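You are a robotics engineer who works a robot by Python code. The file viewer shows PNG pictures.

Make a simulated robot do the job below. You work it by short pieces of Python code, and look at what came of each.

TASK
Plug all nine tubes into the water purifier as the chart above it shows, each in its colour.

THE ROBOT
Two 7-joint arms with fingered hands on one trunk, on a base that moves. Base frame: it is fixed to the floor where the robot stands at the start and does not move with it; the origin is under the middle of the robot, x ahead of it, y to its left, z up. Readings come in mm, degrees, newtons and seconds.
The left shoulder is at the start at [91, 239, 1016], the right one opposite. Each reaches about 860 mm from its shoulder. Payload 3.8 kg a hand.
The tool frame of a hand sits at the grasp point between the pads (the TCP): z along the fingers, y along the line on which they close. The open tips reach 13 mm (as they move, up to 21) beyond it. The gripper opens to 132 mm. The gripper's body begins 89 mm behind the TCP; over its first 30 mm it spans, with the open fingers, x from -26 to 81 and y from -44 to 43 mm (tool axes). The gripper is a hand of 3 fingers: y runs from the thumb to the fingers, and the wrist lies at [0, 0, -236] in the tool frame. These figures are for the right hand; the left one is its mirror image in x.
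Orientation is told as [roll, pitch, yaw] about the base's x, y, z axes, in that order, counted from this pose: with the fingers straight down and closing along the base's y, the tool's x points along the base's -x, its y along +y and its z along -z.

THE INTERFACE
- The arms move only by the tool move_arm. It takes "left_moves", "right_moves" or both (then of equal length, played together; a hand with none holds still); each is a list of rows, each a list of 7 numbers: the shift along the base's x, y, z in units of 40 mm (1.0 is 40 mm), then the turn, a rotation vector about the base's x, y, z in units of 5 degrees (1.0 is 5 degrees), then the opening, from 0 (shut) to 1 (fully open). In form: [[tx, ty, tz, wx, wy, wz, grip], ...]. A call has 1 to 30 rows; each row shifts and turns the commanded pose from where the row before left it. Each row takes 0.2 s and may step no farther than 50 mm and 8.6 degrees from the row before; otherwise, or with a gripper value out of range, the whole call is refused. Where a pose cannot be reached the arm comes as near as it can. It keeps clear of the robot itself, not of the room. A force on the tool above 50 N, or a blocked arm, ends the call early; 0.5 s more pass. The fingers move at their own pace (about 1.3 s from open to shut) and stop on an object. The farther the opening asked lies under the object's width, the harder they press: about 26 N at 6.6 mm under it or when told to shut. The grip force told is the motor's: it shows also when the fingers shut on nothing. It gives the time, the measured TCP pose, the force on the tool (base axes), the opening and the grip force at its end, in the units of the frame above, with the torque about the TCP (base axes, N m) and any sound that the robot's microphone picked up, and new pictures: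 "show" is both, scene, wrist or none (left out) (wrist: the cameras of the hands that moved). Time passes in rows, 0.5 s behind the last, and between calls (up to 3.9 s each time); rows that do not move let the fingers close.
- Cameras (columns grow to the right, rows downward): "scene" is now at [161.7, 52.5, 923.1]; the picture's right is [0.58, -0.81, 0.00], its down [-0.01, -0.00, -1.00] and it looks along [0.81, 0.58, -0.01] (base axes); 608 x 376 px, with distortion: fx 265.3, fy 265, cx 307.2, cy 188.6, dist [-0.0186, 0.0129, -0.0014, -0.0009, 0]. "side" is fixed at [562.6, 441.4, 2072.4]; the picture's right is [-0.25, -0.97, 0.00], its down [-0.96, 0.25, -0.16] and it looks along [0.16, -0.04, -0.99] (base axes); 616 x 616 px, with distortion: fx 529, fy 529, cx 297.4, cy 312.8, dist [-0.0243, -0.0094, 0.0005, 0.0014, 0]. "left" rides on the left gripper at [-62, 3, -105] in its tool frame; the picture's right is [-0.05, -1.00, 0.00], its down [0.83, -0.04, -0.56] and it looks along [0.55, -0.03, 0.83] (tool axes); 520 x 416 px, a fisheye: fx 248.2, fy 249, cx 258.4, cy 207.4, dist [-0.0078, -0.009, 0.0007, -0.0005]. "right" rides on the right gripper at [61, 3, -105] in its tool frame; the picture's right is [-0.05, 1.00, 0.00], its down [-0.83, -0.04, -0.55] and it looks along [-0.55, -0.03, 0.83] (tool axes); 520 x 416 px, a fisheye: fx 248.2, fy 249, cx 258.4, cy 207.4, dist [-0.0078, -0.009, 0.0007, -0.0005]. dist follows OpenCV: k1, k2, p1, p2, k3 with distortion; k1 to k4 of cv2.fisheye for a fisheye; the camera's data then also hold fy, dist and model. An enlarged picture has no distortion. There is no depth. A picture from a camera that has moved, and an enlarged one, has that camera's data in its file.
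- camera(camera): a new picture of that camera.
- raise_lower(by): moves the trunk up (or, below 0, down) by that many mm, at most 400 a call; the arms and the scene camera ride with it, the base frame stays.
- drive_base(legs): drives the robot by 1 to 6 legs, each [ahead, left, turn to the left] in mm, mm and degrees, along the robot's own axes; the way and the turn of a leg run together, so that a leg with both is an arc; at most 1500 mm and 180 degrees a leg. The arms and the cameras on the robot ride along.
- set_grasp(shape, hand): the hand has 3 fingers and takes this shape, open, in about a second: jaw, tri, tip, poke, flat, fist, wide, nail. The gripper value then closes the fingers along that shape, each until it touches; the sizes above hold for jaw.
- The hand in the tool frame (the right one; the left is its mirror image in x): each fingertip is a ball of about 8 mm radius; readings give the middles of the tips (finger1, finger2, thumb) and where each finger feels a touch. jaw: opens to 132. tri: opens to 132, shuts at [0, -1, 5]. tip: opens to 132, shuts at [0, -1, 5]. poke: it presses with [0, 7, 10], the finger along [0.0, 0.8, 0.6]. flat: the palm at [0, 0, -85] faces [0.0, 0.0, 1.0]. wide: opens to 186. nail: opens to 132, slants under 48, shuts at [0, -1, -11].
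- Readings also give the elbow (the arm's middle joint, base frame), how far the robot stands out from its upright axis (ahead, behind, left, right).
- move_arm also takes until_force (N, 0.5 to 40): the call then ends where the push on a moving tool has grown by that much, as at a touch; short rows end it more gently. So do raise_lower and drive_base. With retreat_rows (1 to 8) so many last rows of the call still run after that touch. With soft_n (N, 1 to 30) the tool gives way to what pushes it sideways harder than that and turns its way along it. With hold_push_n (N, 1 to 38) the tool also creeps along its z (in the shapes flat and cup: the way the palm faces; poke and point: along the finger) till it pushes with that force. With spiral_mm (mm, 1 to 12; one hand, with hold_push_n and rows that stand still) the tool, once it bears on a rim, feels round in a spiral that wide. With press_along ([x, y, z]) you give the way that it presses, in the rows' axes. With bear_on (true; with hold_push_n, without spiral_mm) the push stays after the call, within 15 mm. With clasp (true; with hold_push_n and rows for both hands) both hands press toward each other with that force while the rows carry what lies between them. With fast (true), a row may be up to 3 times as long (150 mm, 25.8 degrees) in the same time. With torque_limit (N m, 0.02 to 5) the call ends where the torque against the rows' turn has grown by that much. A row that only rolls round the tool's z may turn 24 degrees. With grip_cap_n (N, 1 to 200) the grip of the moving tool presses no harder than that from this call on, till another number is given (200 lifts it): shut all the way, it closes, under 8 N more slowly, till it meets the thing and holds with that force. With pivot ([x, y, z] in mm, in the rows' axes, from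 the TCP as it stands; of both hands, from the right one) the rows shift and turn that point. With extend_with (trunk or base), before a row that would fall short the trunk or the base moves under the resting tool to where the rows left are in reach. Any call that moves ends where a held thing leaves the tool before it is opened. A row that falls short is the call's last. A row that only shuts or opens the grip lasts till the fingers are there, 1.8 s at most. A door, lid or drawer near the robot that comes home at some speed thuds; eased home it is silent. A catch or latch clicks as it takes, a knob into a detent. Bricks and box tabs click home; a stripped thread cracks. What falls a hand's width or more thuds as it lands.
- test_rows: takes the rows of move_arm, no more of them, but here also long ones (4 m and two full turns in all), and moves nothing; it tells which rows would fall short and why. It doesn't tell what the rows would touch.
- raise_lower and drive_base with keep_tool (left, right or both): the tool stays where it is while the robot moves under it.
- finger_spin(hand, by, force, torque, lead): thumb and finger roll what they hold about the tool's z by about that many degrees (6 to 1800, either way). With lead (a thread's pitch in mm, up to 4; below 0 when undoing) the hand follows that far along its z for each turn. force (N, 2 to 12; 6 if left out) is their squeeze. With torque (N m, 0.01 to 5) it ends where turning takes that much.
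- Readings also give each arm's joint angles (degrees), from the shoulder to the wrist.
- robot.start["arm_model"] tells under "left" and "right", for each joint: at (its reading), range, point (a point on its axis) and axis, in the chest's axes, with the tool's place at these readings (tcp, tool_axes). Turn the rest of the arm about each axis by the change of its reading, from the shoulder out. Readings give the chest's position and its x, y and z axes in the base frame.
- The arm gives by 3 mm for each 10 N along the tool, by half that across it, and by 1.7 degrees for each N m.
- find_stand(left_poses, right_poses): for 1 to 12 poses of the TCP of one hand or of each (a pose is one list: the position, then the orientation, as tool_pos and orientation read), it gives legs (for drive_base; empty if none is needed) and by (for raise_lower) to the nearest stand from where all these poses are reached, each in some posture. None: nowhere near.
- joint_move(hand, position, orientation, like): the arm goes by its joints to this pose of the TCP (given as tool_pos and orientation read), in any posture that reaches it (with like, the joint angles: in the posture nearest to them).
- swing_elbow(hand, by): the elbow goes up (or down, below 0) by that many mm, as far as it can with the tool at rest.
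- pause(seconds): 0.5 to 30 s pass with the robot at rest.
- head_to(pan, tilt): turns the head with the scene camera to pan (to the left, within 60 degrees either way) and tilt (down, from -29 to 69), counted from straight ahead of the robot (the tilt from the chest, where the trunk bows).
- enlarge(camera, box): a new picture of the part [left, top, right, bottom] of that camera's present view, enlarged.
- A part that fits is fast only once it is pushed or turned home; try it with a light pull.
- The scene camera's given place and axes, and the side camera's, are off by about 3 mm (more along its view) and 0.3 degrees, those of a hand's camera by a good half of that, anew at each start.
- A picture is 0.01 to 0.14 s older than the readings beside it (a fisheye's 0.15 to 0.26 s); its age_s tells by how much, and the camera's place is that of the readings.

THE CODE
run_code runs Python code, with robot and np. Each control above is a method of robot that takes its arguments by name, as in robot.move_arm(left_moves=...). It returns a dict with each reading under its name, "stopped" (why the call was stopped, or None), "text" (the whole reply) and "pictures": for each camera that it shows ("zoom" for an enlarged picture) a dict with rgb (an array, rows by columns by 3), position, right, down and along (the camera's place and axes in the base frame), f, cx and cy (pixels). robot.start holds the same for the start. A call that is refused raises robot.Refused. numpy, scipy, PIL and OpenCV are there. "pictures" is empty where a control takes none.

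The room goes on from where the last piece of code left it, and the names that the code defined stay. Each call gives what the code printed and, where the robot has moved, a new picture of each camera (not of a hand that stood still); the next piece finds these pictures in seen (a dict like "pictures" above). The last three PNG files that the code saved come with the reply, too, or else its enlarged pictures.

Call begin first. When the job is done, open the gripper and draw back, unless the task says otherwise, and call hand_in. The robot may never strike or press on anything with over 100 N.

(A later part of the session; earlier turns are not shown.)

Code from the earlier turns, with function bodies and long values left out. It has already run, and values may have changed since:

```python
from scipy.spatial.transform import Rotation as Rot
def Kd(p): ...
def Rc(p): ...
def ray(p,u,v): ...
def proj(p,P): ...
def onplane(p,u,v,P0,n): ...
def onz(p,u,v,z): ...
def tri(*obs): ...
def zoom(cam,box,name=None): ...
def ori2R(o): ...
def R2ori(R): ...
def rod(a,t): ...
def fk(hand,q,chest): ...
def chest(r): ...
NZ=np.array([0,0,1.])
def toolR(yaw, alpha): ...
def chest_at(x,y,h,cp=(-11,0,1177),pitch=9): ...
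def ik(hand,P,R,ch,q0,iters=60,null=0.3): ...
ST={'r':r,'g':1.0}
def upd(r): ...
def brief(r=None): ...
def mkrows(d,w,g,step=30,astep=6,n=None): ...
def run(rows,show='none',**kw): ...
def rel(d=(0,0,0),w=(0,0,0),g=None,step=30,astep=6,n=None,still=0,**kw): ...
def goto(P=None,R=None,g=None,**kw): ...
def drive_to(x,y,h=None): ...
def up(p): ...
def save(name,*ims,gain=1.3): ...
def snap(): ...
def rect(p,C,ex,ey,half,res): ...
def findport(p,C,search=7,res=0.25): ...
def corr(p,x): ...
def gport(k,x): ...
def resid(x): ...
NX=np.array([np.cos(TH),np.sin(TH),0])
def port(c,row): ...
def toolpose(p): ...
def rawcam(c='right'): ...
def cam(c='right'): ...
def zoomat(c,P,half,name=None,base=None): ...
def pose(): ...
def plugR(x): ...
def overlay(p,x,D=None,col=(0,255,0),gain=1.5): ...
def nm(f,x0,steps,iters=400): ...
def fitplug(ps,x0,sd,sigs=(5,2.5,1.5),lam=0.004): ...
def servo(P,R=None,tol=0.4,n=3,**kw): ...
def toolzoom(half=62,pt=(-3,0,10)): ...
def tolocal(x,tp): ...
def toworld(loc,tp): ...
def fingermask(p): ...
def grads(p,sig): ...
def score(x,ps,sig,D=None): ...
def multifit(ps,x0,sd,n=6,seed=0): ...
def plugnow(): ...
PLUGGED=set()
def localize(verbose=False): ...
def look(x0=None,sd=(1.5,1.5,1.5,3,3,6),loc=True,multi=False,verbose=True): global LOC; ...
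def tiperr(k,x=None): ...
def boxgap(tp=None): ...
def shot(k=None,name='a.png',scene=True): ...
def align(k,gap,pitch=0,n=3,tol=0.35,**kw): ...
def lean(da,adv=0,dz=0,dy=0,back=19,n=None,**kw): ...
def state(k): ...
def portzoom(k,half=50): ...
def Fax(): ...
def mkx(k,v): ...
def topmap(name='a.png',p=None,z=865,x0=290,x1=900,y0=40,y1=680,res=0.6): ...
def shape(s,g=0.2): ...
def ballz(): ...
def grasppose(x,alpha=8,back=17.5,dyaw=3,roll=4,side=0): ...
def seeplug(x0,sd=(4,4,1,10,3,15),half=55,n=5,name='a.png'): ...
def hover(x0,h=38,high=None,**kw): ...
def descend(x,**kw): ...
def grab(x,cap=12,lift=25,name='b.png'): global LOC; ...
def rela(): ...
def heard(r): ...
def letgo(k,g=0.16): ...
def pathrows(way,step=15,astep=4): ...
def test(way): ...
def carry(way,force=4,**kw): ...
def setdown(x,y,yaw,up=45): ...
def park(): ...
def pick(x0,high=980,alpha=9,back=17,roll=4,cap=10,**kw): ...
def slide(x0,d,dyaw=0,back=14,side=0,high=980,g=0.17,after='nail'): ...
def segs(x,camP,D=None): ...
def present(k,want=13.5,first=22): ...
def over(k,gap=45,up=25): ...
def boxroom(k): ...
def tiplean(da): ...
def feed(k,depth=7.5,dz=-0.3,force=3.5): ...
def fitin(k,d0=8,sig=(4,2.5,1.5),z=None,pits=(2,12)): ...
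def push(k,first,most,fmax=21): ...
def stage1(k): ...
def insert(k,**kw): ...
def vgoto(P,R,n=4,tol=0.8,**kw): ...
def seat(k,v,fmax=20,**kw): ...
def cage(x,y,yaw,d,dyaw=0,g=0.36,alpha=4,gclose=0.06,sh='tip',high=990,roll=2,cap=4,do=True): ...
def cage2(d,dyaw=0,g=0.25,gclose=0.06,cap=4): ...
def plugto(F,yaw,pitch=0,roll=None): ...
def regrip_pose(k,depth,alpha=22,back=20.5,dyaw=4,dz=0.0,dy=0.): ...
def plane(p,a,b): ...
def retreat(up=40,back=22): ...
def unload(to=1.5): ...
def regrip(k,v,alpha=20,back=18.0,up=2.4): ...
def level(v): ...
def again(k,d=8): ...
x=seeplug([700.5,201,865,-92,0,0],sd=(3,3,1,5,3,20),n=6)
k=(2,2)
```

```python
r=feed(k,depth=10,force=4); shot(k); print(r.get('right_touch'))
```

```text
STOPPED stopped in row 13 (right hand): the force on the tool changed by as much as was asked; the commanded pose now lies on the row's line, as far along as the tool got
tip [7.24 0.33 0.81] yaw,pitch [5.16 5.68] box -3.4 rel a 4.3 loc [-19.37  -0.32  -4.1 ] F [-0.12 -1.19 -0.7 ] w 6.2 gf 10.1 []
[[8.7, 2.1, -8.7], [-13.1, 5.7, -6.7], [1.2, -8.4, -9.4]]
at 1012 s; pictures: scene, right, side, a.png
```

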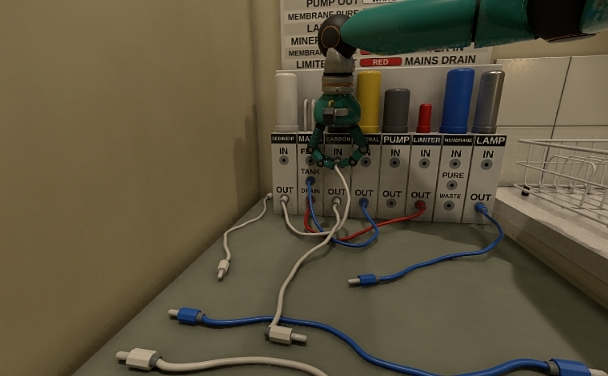

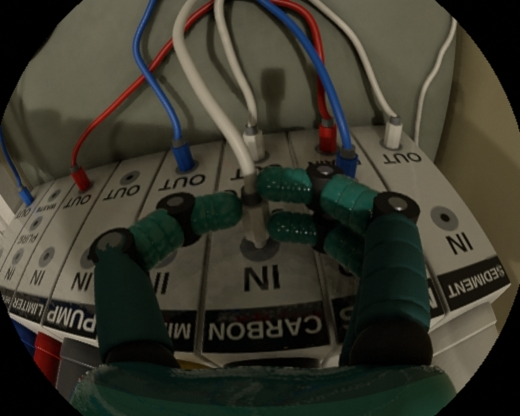

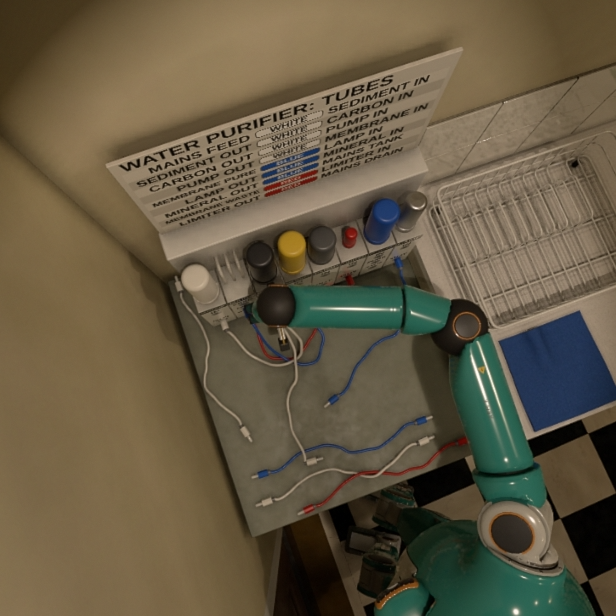

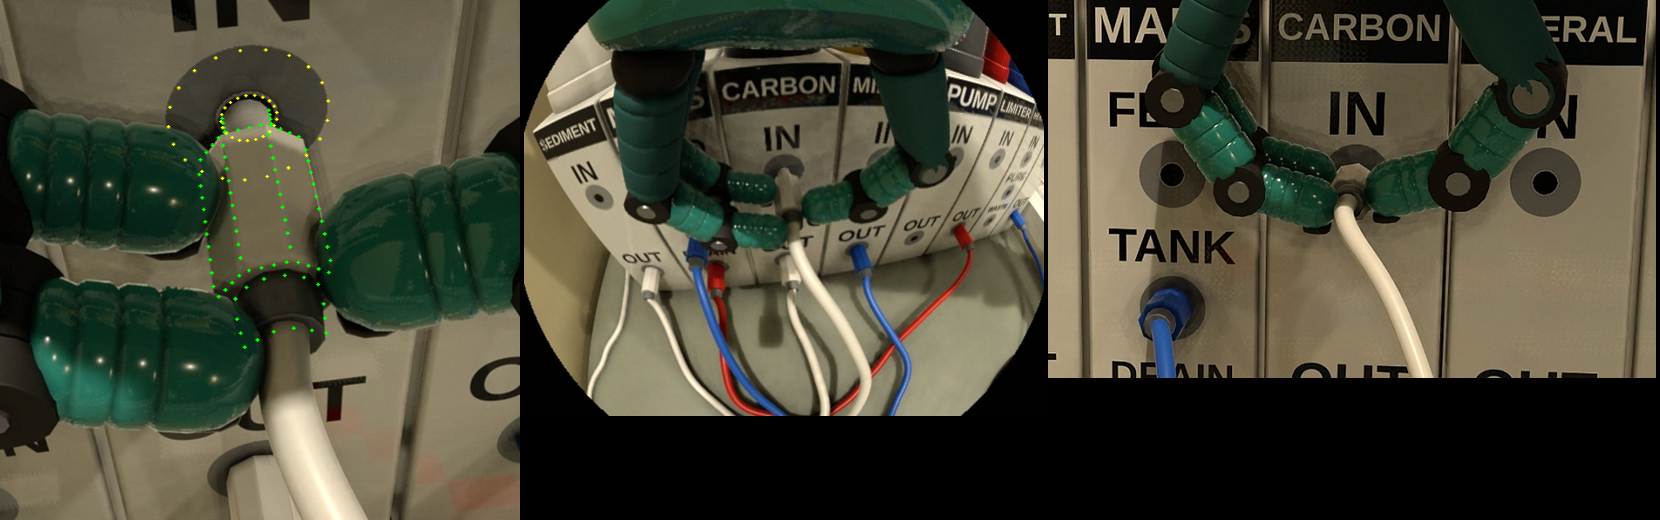

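```python
rel(NZ*1.5,n=2); r=rel(NX*3.5+NZ*0.3,n=4,still=2,until_force=6); state(k); shot(k); print(r.get('right_touch'))
```

```text
tip [10.16  0.42  1.27] yaw,pitch [6.23 5.69] box -5.8 rel a 4.2 loc [-19.67  -0.04  -2.59] F [-2.48 -0.39 -1.22] w 5.4 gf 9.7 []
[[9.4, 2.2, -8.3], [-14.8, 6.1, -5.2], [0.9, -9.2, -10.1]]
at 1014 s; pictures: scene, side, a.png
```

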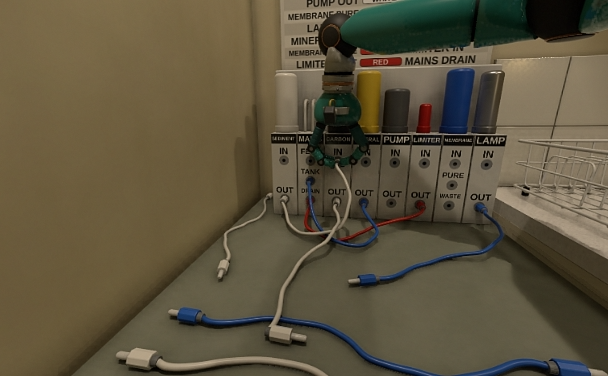

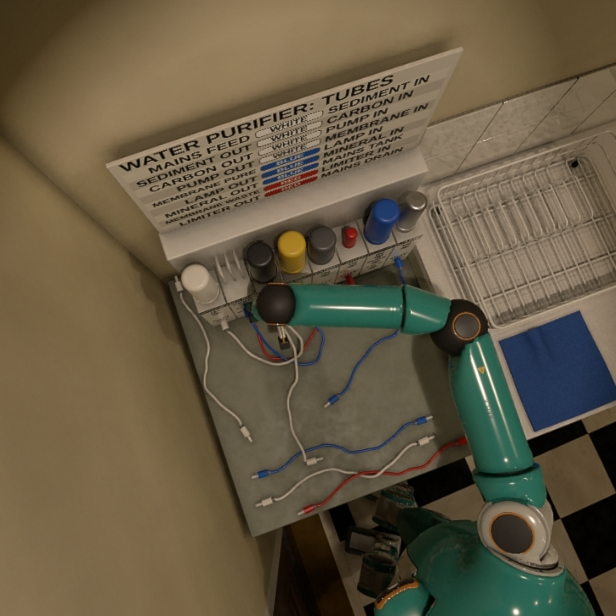

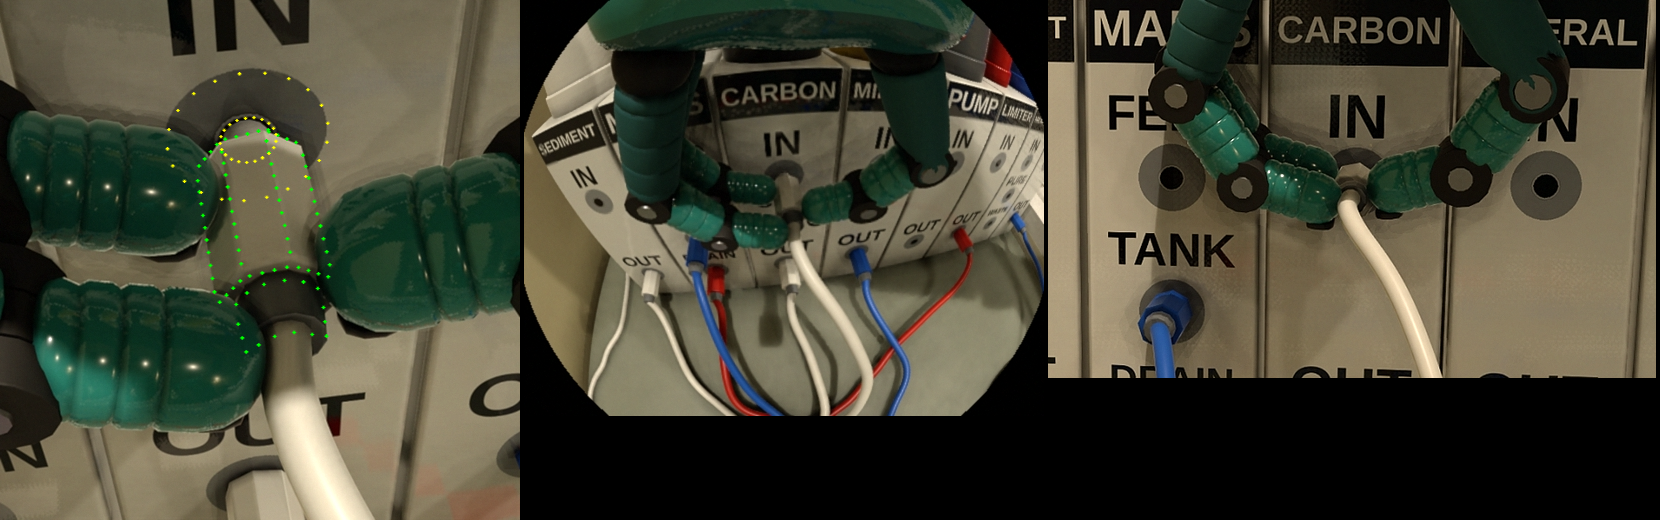

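```python
v,s=letgo(k); shot(k,'a.png')
if v[0]>5 and s>0.42: ok=seat(k,v); print(ok)
```

```text
free in port: depth,yaw,pitch,roll,dy,dz [  9.14   6.24   3.99 -11.05   0.23   0.18] 0.54
regrip err [-1.17 -0.2  -0.06]
w 6.7 [[11.0, 3.8, -11.8], [-13.0, 3.7, -5.8], [-0.4, -9.7, -10.3]]
gripped [ 9.01  8.36  4.51 -7.93 -0.03 -0.14] 0.53
level [-0.11  1.1   1.58] [-0.12 -0.82 -0.69]
9.4 [-10.44  -2.76  -0.46] []
10.9 [-12.    -3.04  -0.71] []
12.4 [-9.42 -2.7  -0.29] ['heard: snap']
home [-10.39  -3.03  -0.49] []
pull [ 1.87 -0.6   0.  ] []
pull [ 4.96 -0.72  0.83] []
final [ 16.43   4.7    2.86 -10.18   0.41  -0.08] 0.64
True
at 1031 s; pictures: scene, right, side, a.png, b.png
```

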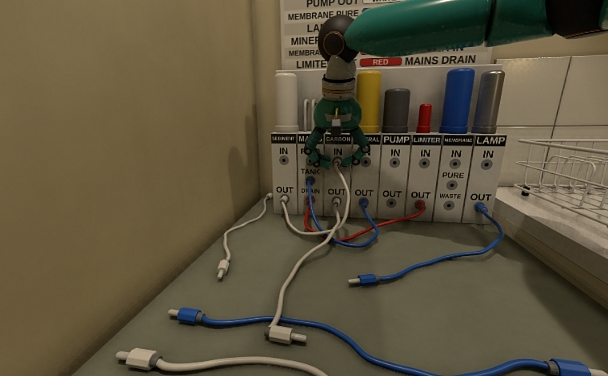

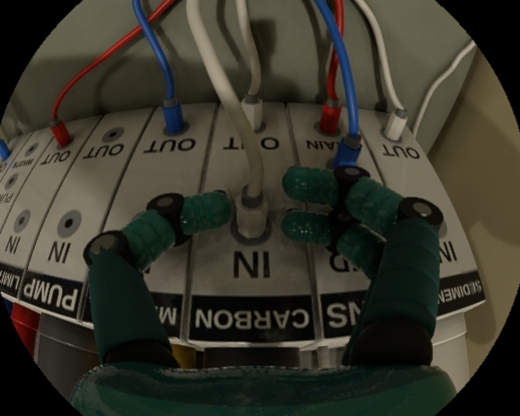

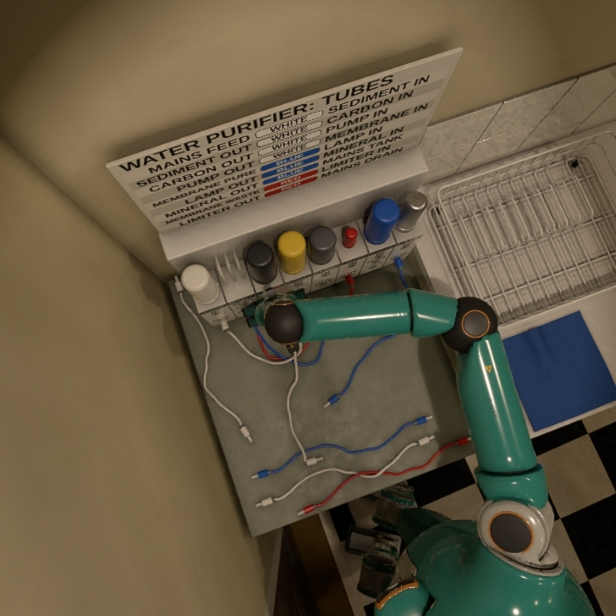

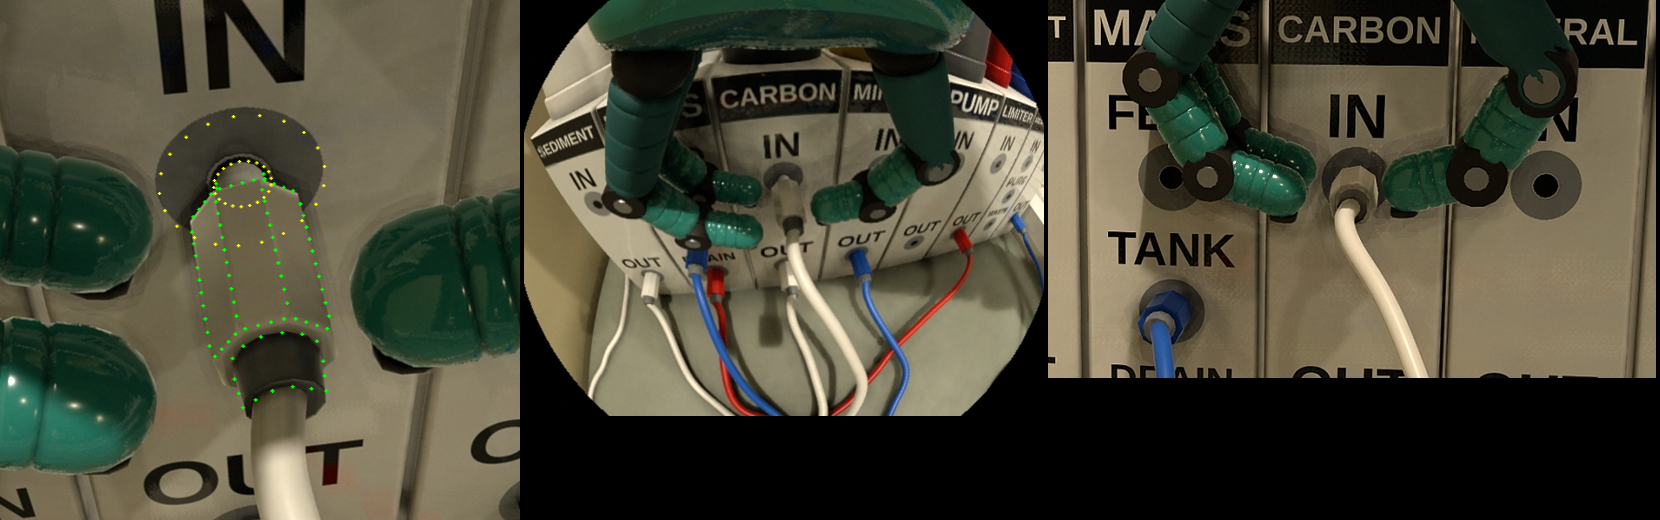

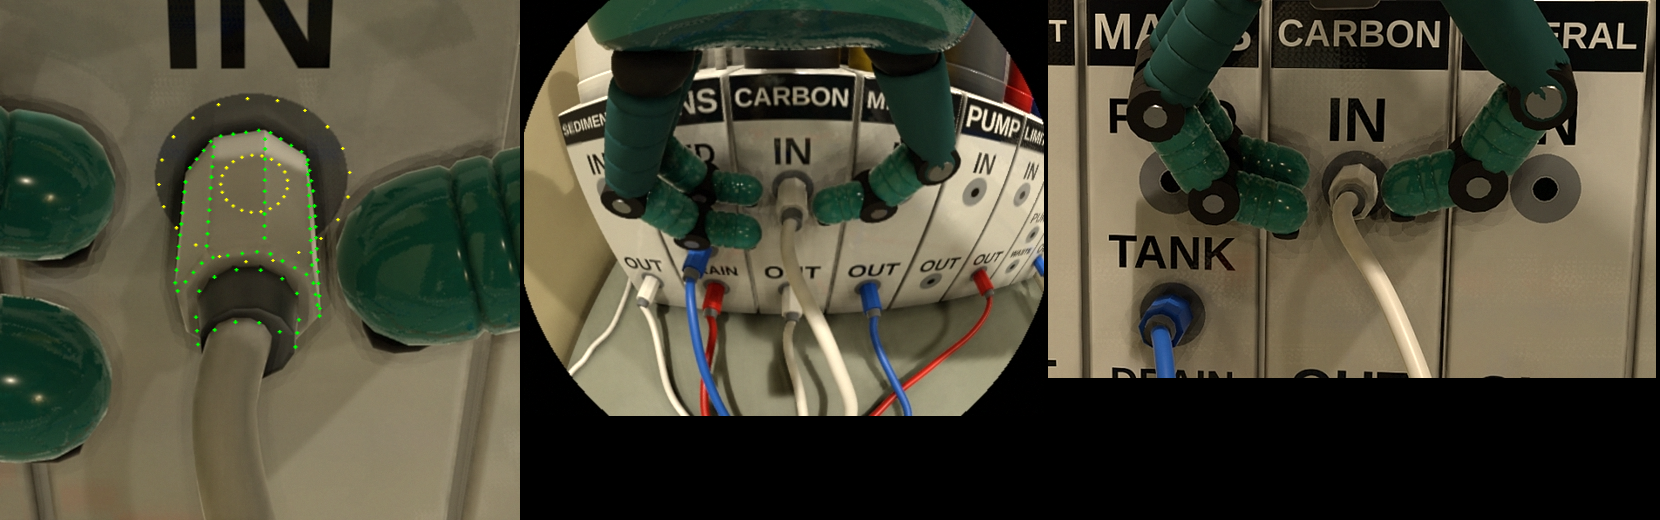

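```python
retreat(); park(); topmap('c.png'); print(PLUGGED)
```

```text
{(0, 0), (1, 1), (7, 0), (2, 0), (3, 0), (5, 0), (2, 2), (1, 0)}
at 1036 s; pictures: scene, right, side, c.png
```

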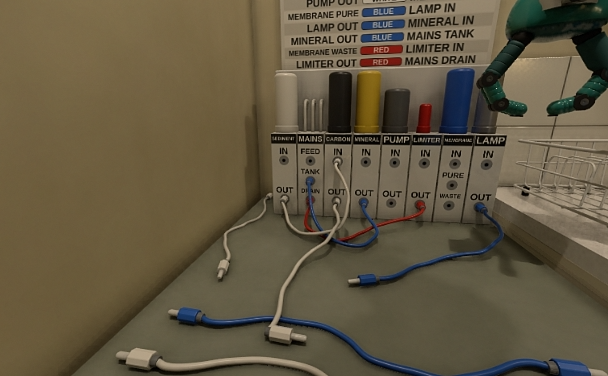

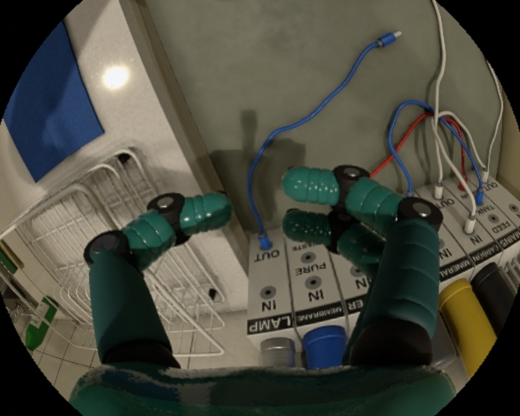

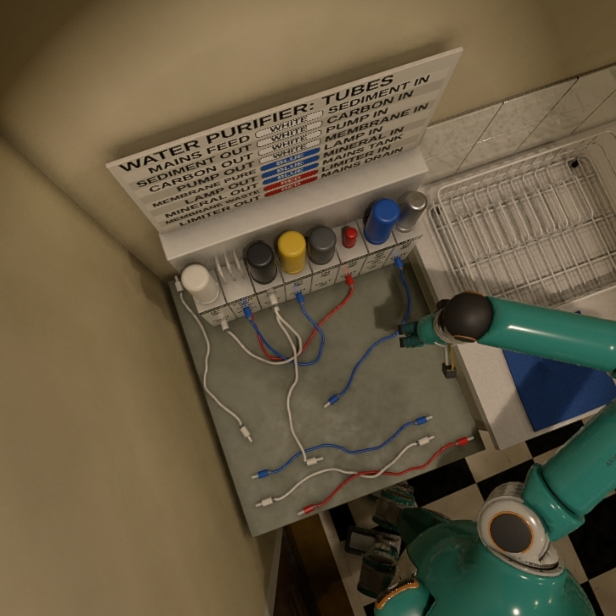

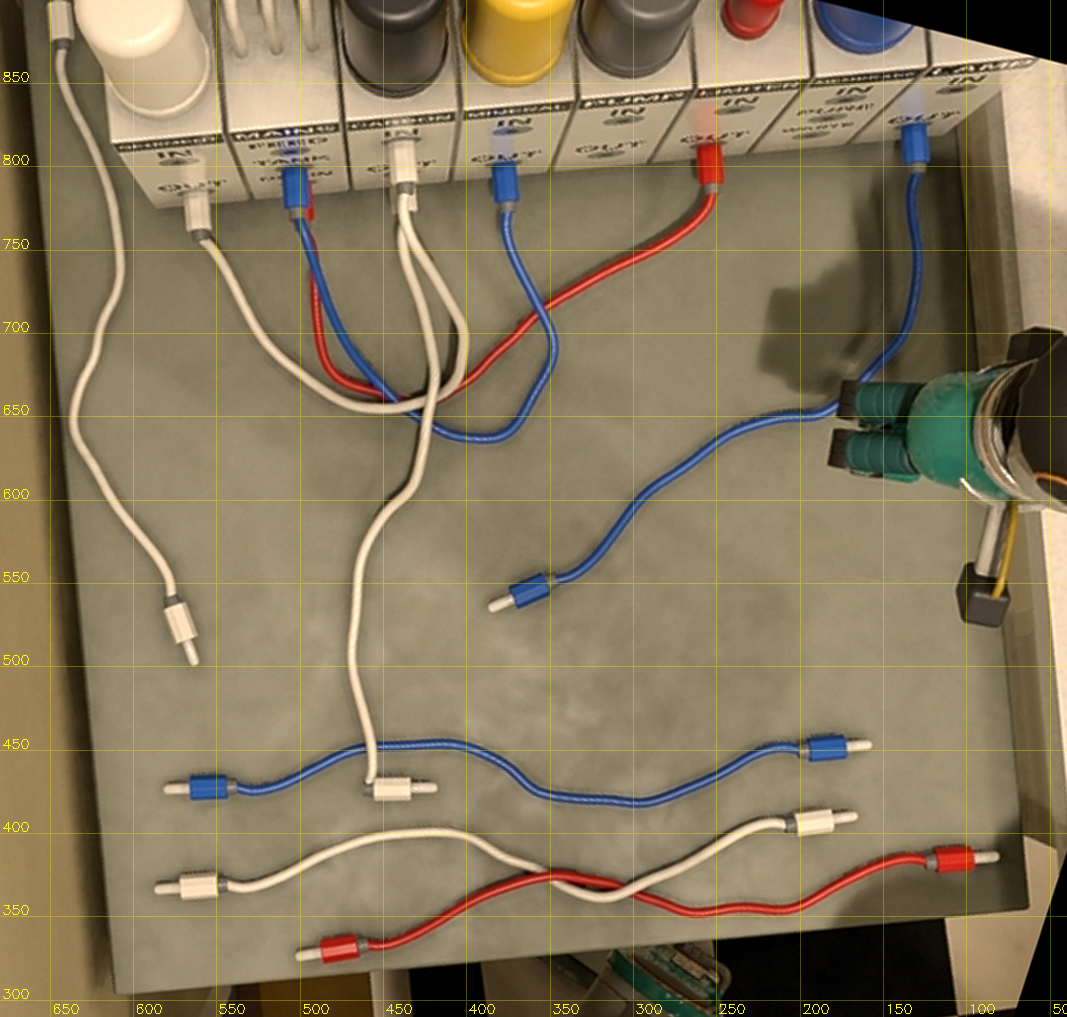

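```python
cage(497,468,8,[0,0],g=0.17,alpha=4,sh='nail',roll=2,do=False); brief()
```

```text
t 1044.9 pos [498.9, 469.3, 871.1] ori [1.9, -4.2, 8.1] F [0.6, -0.2, 0.2] w 21.8 gf 0.0 q [ 67.  71. -66. 117.  76. -82.  24.] elb [ 609.  192. 1154.] stop None
at 1045 s; pictures: scene, right, side, a.png
```

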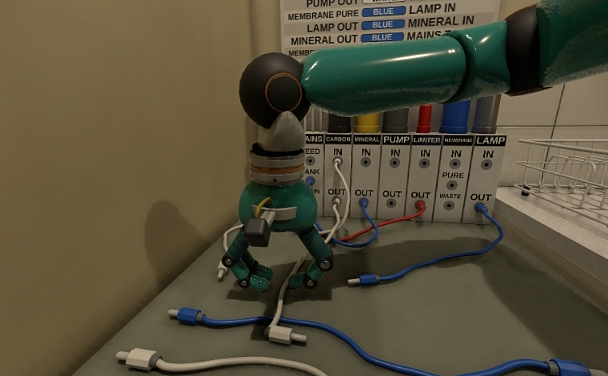

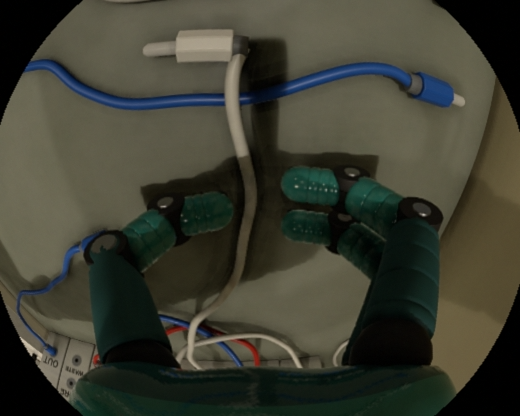

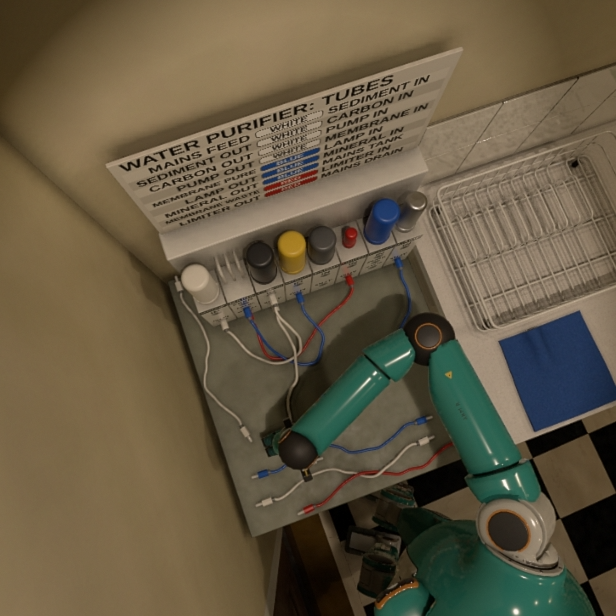

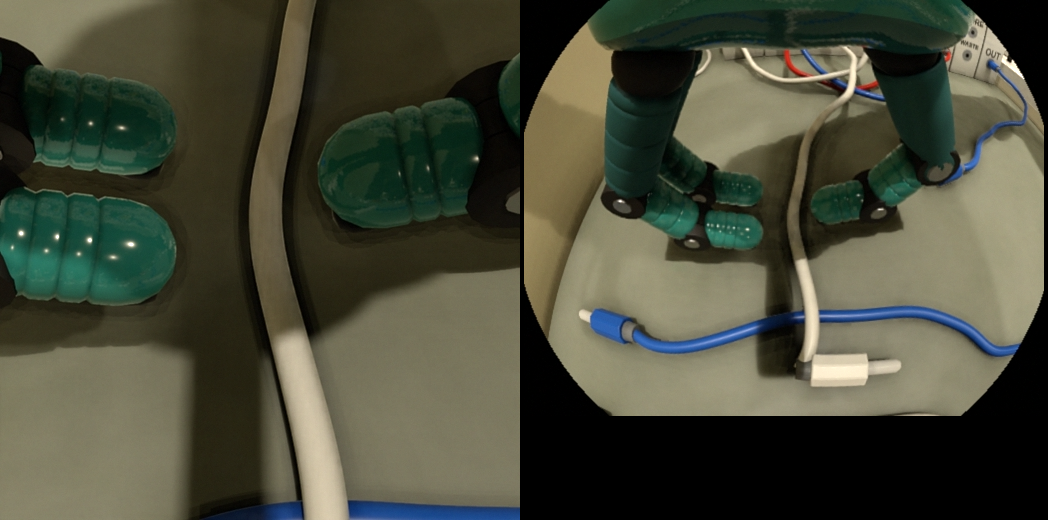

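```python
rel([-4,-4,0],n=2)
r=rel([0,0,-20],n=14,until_force=2.5); print(pose()[0],r.get('right_touch'))
r=rel(g=0.0,grip_cap_n=5,still=2,hold_push_n=2,press_along=[0,0,-1]); print(r['right_gripper_width'],r.get('right_touch'))
r=rel([0,0,45],step=8,still=1); print(r['right_gripper_width'],r.get('right_touch'),r['stopped'])
save('a.png',zoomat('scene',[470,460,885],70)['rgb']*1.3,gain=1)
```

```text
STOPPED stopped in row 13 (right hand): the force on the tool changed by as much as was asked; the commanded pose now lies on the row's line, as far along as the tool got
[493.71 464.39 857.78] [[16.3, 14.2, -3.4], None, [2.5, -19.2, -3.3]]
0.6 [[15.6, 2.0, -2.7], None, [2.9, -8.0, -3.4]]
0.0 None None
at 1052 s; pictures: scene, right, side, a.png
```

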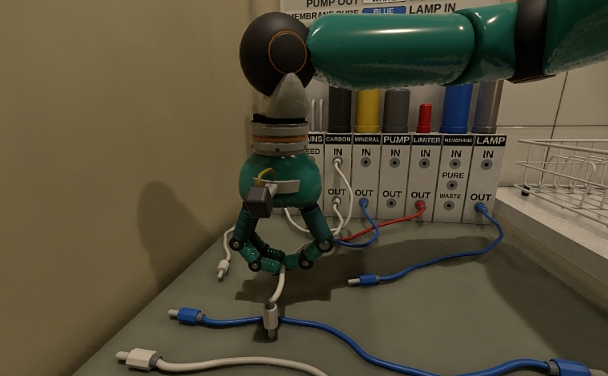

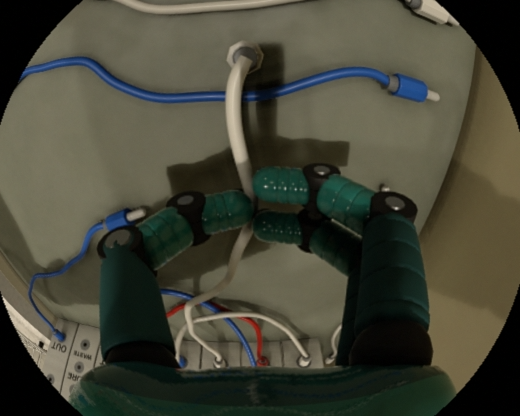

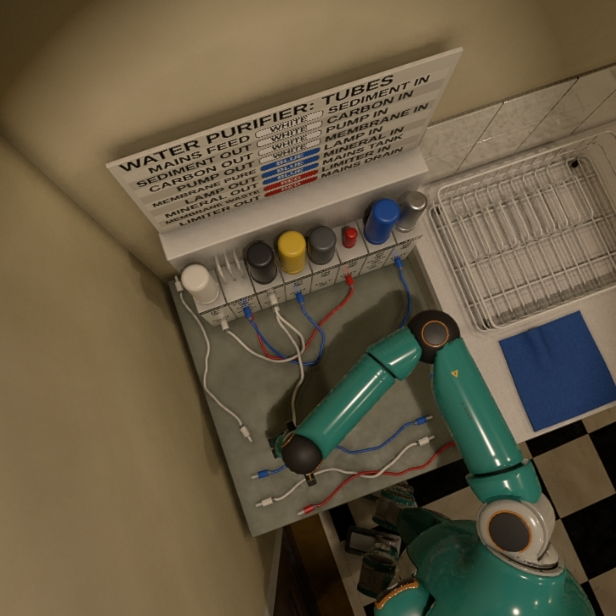

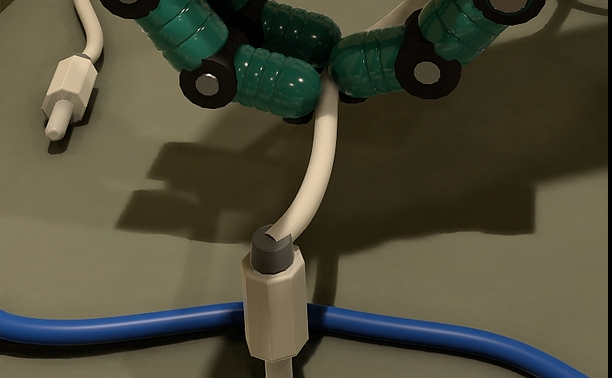

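```python
rel([0,0,20],step=8); rel([98,0,0],[0,0,-12],step=10,still=1)
a=zoomat('scene',[560,460,885],80)['rgb']*1.3
rel([0,4,-22],step=5); rel([0,26,-14],step=4); rel([0,10,-22],step=4,until_force=2.5,still=1)
b=zoomat('scene',[560,460,885],80)['rgb']*1.3
save('a.png',a,b,gain=1); brief()
```

```text
t 1060.5 pos [593.6, 502.4, 863.4] ori [1.9, -4.1, -4.3] F [-0.6, 1.1, 0.1] w 0.0 gf 5.2 q [ 67.  68. -65.  96.  79. -80.  17.] elb [ 609.  208. 1154.] stop None
at 1061 s; pictures: scene, right, side, a.png
```

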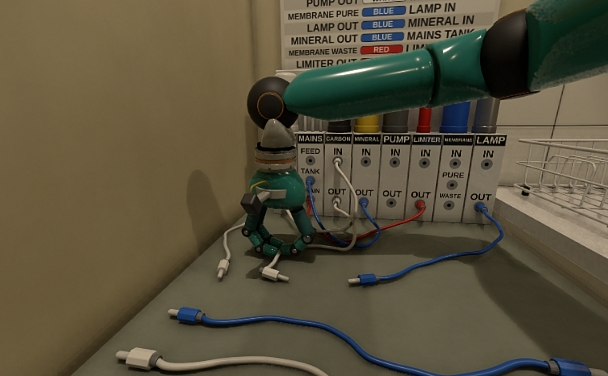

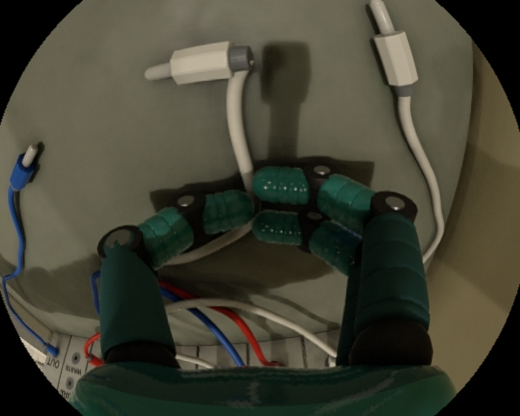

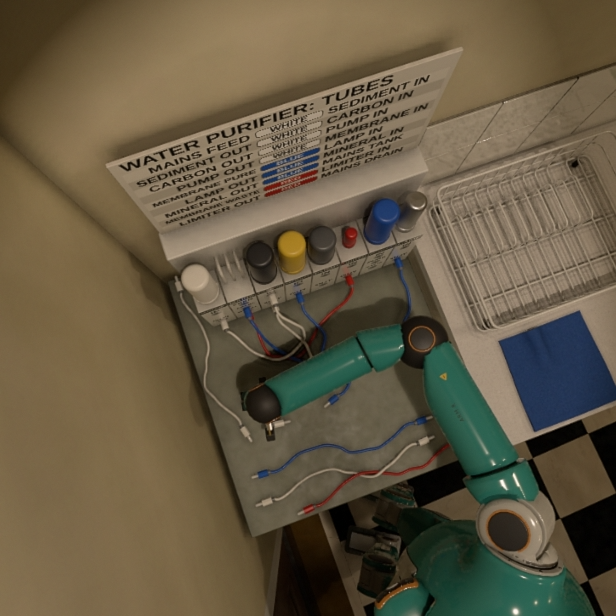

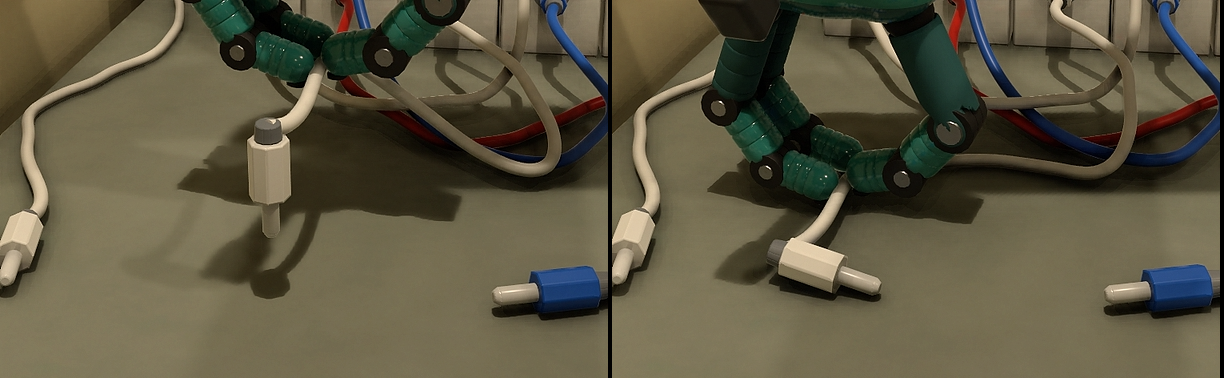

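```python
m=robot.start['arm_model']['right']
print(type(m), m.keys() if hasattr(m,'keys') else len(m))
js=m['joints'] if 'joints' in m else m
for j in (js if isinstance(js,list) else js.values()):
    if isinstance(j,dict): print(j.get('range'))
```

```text
<class 'dict'> dict_keys(['at', 'range', 'point', 'axis', 'slides', 'tcp', 'tool_axes'])
at 1061 s; pictures: none, as the robot has not moved
```

```python
print(m['range'])
for yaw in (-170,-160,-150,-140,-130,-120):
    for Pp in ([500,470,860],[480,330,860]):
        p,Rr=pose()
        rows=[]; cur=Rr; 
        rows.append(list((np.array([Pp[0],Pp[1],930])-p)/40)+[0,0,0,0.1])
        for yy in (-60,-110,yaw):
            R=toolR(yy,10); rows.append([0,0,0]+list(np.degrees(Rot.from_matrix(R@cur.T).as_rotvec())/5)+[0.1]); cur=R
        rows.append([0,0,-70/40,0,0,0,0.1])
        r=robot.test_rows(right_moves=rows); print(yaw,Pp,r['text'][:160].replace('\n',' | '))
```

```text
[[-66.0, 170.0], [-23.0, 147.0], [-147.0, 147.0], [2.0, 144.0], [-164.0, 164.0], [-115.0, 115.0], [-172.0, 172.0]]
-170 [500, 470, 860] every row is in reach | right fingertips at the last pose, as now bent (base frame): [[514.0, 467.0, 868.0], [490.0, 465.0, 872.0], [500.0, 482.0, 871.0]]
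-170 [480, 330, 860] right hand would fall short: row 4, 5 (row 4: joint 3, 7 at its end (1 is at the shoulder); short by 2.0 mm and 11.0 degrees; another posture of the arm reaches
-160 [500, 470, 860] every row is in reach | right fingertips at the last pose, as now bent (base frame): [[514.0, 470.0, 868.0], [491.0, 463.0, 872.0], [498.0, 482.0, 871.0]]
-160 [480, 330, 860] right hand would fall short: row 5 (row 5: joint 3, 7 at its end (1 is at the shoulder); short by 69.0 mm and 1.0 degrees; another posture of the arm reaches th
-150 [500, 470, 860] every row is in reach | right fingertips at the last pose, as now bent (base frame): [[514.0, 472.0, 868.0], [493.0, 462.0, 872.0], [496.0, 481.0, 871.0]]
-150 [480, 330, 860] every row is in reach | right fingertips at the last pose, as now bent (base frame): [[494.0, 332.0, 868.0], [473.0, 322.0, 872.0], [476.0, 341.0, 871.0]]
-140 [500, 470, 860] every row is in reach | right fingertips at the last pose, as now bent (base frame): [[514.0, 475.0, 868.0], [494.0, 461.0, 872.0], [494.0, 480.0, 871.0]]
-140 [480, 330, 860] every row is in reach | right fingertips at the last pose, as now bent (base frame): [[494.0, 335.0, 868.0], [474.0, 321.0, 872.0], [474.0, 340.0, 871.0]]
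-130 [500, 470, 860] every row is in reach | right fingertips at the last pose, as now bent (base frame): [[513.0, 477.0, 868.0], [496.0, 460.0, 872.0], [492.0, 479.0, 871.0]]
-130 [480, 330, 860] every row is in reach | right fingertips at the last pose, as now bent (base frame): [[493.0, 337.0, 868.0], [476.0, 320.0, 872.0], [472.0, 339.0, 871.0]]
-120 [500, 470, 860] every row is in reach | right fingertips at the last pose, as now bent (base frame): [[512.0, 479.0, 868.0], [498.0, 460.0, 872.0], [491.0, 478.0, 871.0]]
-120 [480, 330, 860] every row is in reach | right fingertips at the last pose, as now bent (base frame): [[492.0, 339.0, 868.0], [478.0, 320.0, 872.0], [471.0, 338.0, 871.0]]
at 1061 s; pictures: scene, side
```

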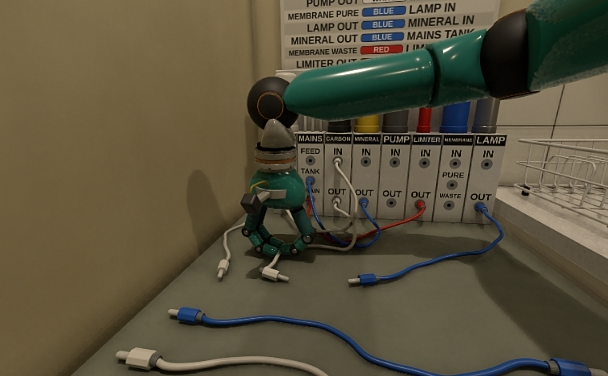

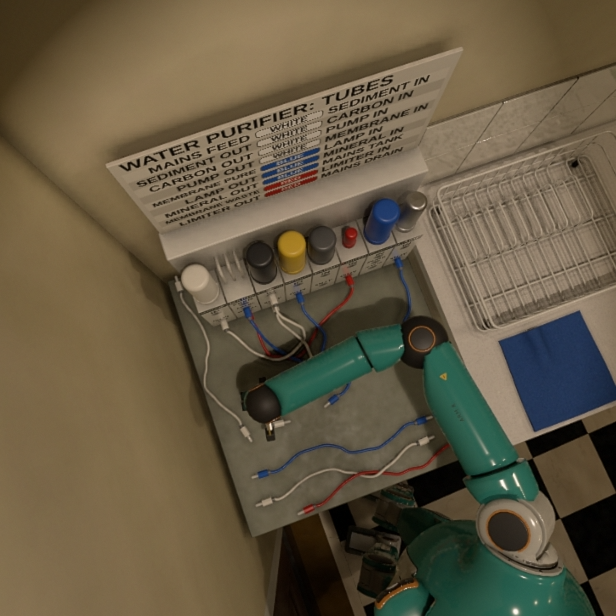

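```python
rel([0,-25,36],step=6); rel([-30,-12,14],step=8,still=1)
rel([3,1,-14],step=5); rel([28,10,-16],step=4); r=rel([10,4,-30],step=4,until_force=2.5,still=1)
a=zoomat('scene',[540,470,875],80)['rgb']*1.3
rel(g=0.17,still=1); rel([0,0,45],step=15)
b=zoomat('scene',[540,470,875],80)['rgb']*1.3
save('a.png',a,b,gain=1); park(); topmap('c.png')
```

```text
STOPPED stopped in row 9 (right hand): the force on the tool changed by as much as was asked; the commanded pose now lies on the row's line, as far along as the tool got
at 1076 s; pictures: scene, right, side, a.png, c.png
```

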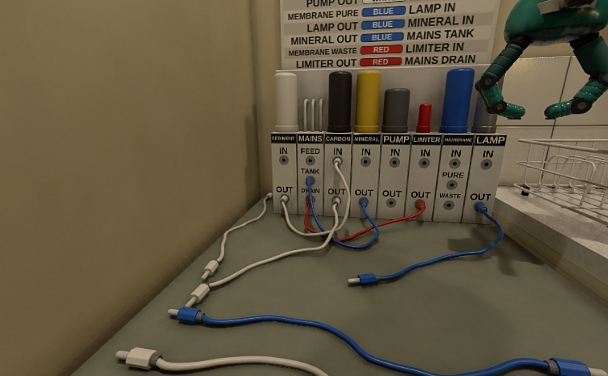

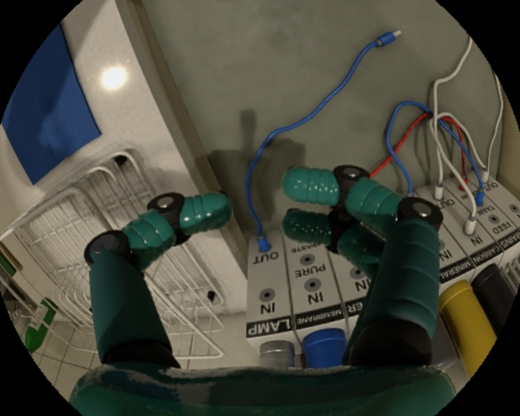

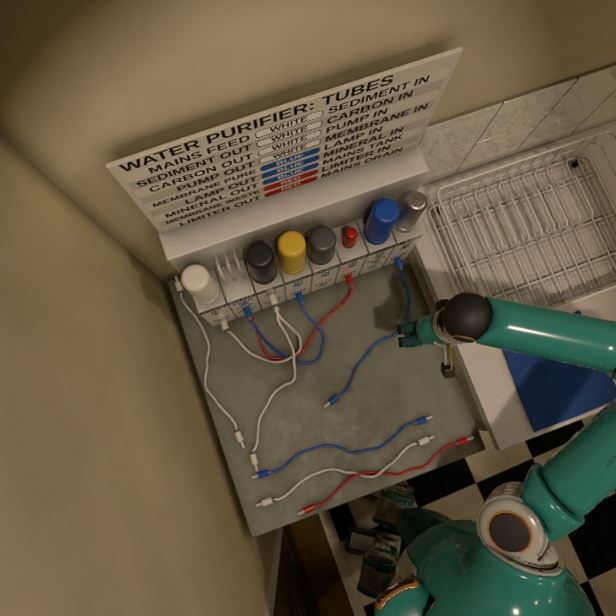

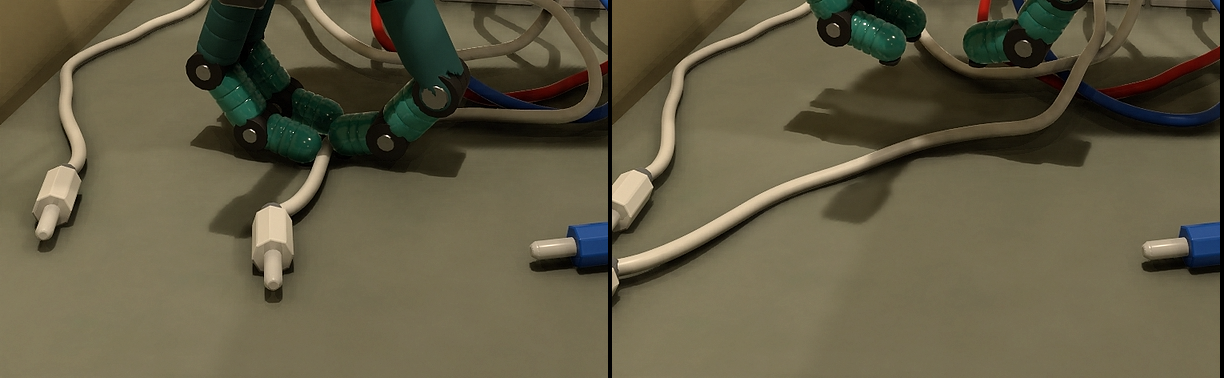

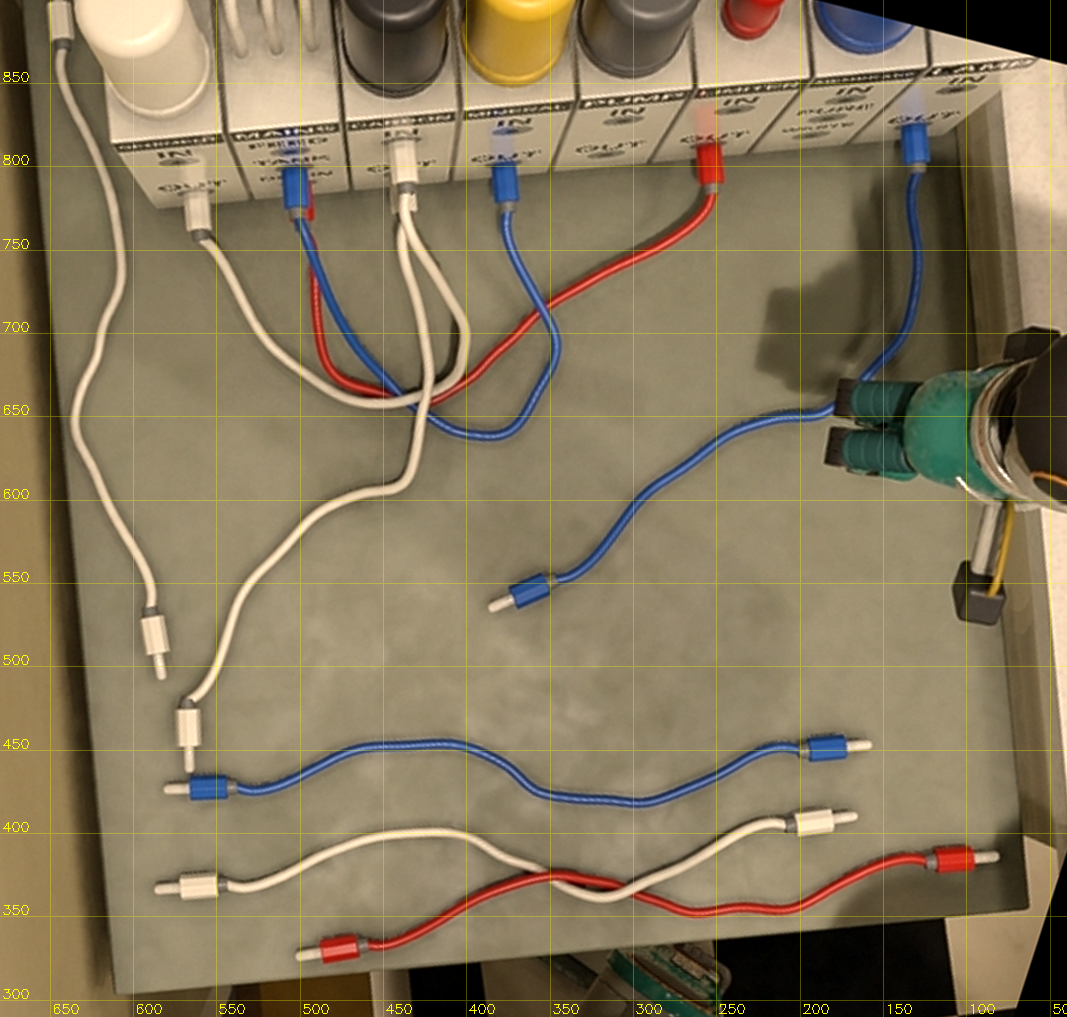

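```python
def testpick(x0,high=980,**kw):
    P,R=grasppose(np.array(x0,float),**kw); p,Rr=pose()
    w=np.degrees(Rot.from_matrix(R@Rr.T).as_rotvec())
    rows=[list((np.array([P[0],P[1],high])-p)/40)+list(w/5)+[0.19],[0,0,(P[2]-high)/40,0,0,0,0.19]]
    print(robot.test_rows(right_moves=rows)['text'][:400])
testpick([330,487,865,100,0,0],alpha=10,back=17.5,roll=6)
print(ST['r']['text'])
print(seen['scene']['position'])
```

```text
every row is in reach
right fingertips at the last pose, as now bent (base frame): [[317.0, 455.0, 868.0], [312.0, 478.0, 873.0], [352.0, 475.0, 868.0]]
t: 1075.9
left_tool_pos: [-258.9, 342.6, 329.1]
left_orientation: [1.4, 6.4, -29.1]
left_force: [-0.6, 0.0, 0.4]
left_ft_torque: [0.02, 0.01, -0.03]
left_gripper_width: 16.2
left_gripper_force: 0.2
left_shape: jaw
left_fingertips: [[-12.0, 15.9, 4.5], [11.9, 16.4, 5.4], [-0.4, -17.2, 4.6]]
left_joint angles: [-8.2, 6.0, 0.1, 18.5, 9.0, -0.1, -8.9]
left_elbow: [-197.8, 328.4, 859.2]
right_tool_pos: [621.4, 172.9, 1076.6]
right_orientation: [0.3, -0.1, -9.9]
right_force: [0.2, 0.1, -0.8]
right_ft_torque: [0.05, -0.02, 0.01]
right_gripper_width: 22.3
right_gripper_force: 0.1
right_shape: nail
right_fingertips: [[11.6, 18.5, -10.9], [-12.3, 19.0, -11.4], [-0.6, -20.2, -12.3]]
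right_joint angles: [69.9, 139.8, -66.4, 122.0, 119.4, -80.0, -18.6]
right_elbow: [456.3, -74.6, 1349.1]
right joints allow a turn about the tool's z of: [200.0, -160.0]
trunk travel left (down, up): [-475.0, 7.0]
robot x, y, heading: [72.8, 240.2, 60.0]
stands out: [286.0, 280.0, 359.0, 579.0]
chest position: [64.2, 232.3, 1177.4]
chest axes: [[0.4923, 0.8564, -0.1556], [-0.867, 0.4984, 0.0], [0.0775, 0.1349, 0.9878]]
head pan, tilt: [-45.9, 15.1]
[ 214.9  358.6 1082.9]
at 1076 s; pictures: scene, side
```

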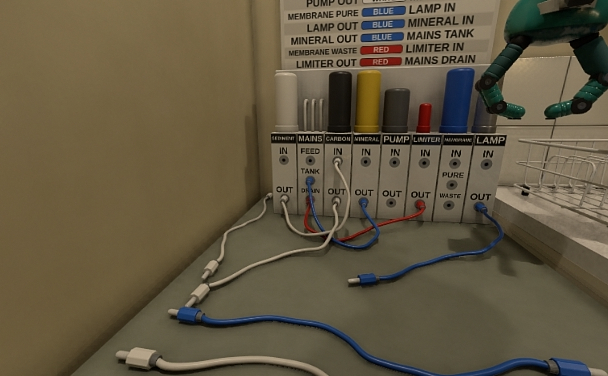

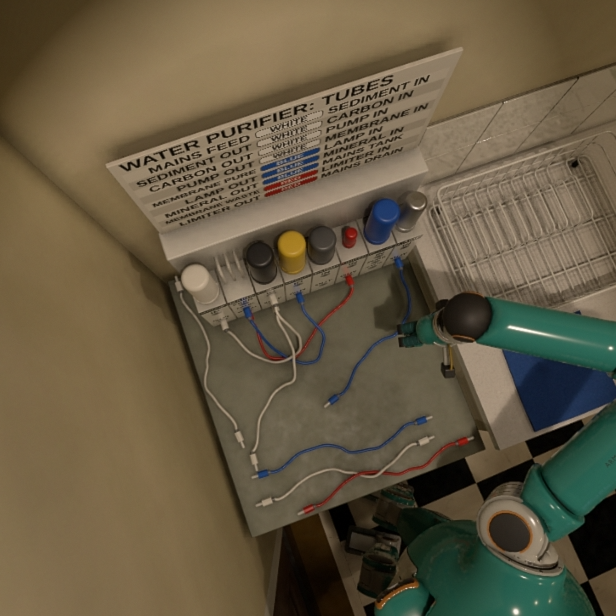

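```python
goto([500,440,1010],toolR(60,5)); rel(g=0.19)
x=hover([330,487,865,100,0,0],high=970,alpha=11,back=17.5,roll=5); brief()
```

```text
seen [330.36 485.69 865.16 100.67   0.96   7.28] [np.float64(0.69), np.float64(0.69), np.float64(0.69), np.float64(0.69), np.float64(0.69)]
t 1083.1 pos [331.2, 473.1, 897.4] ori [5.2, -11.5, 102.4] F [1.5, -0.2, -0.1] w 24.7 gf 0.1 q [ 69.  60. -65. 134.  74. -79. -45.] elb [ 594.  246. 1130.] stop None
at 1083 s; pictures: scene, right, side, a.png
```

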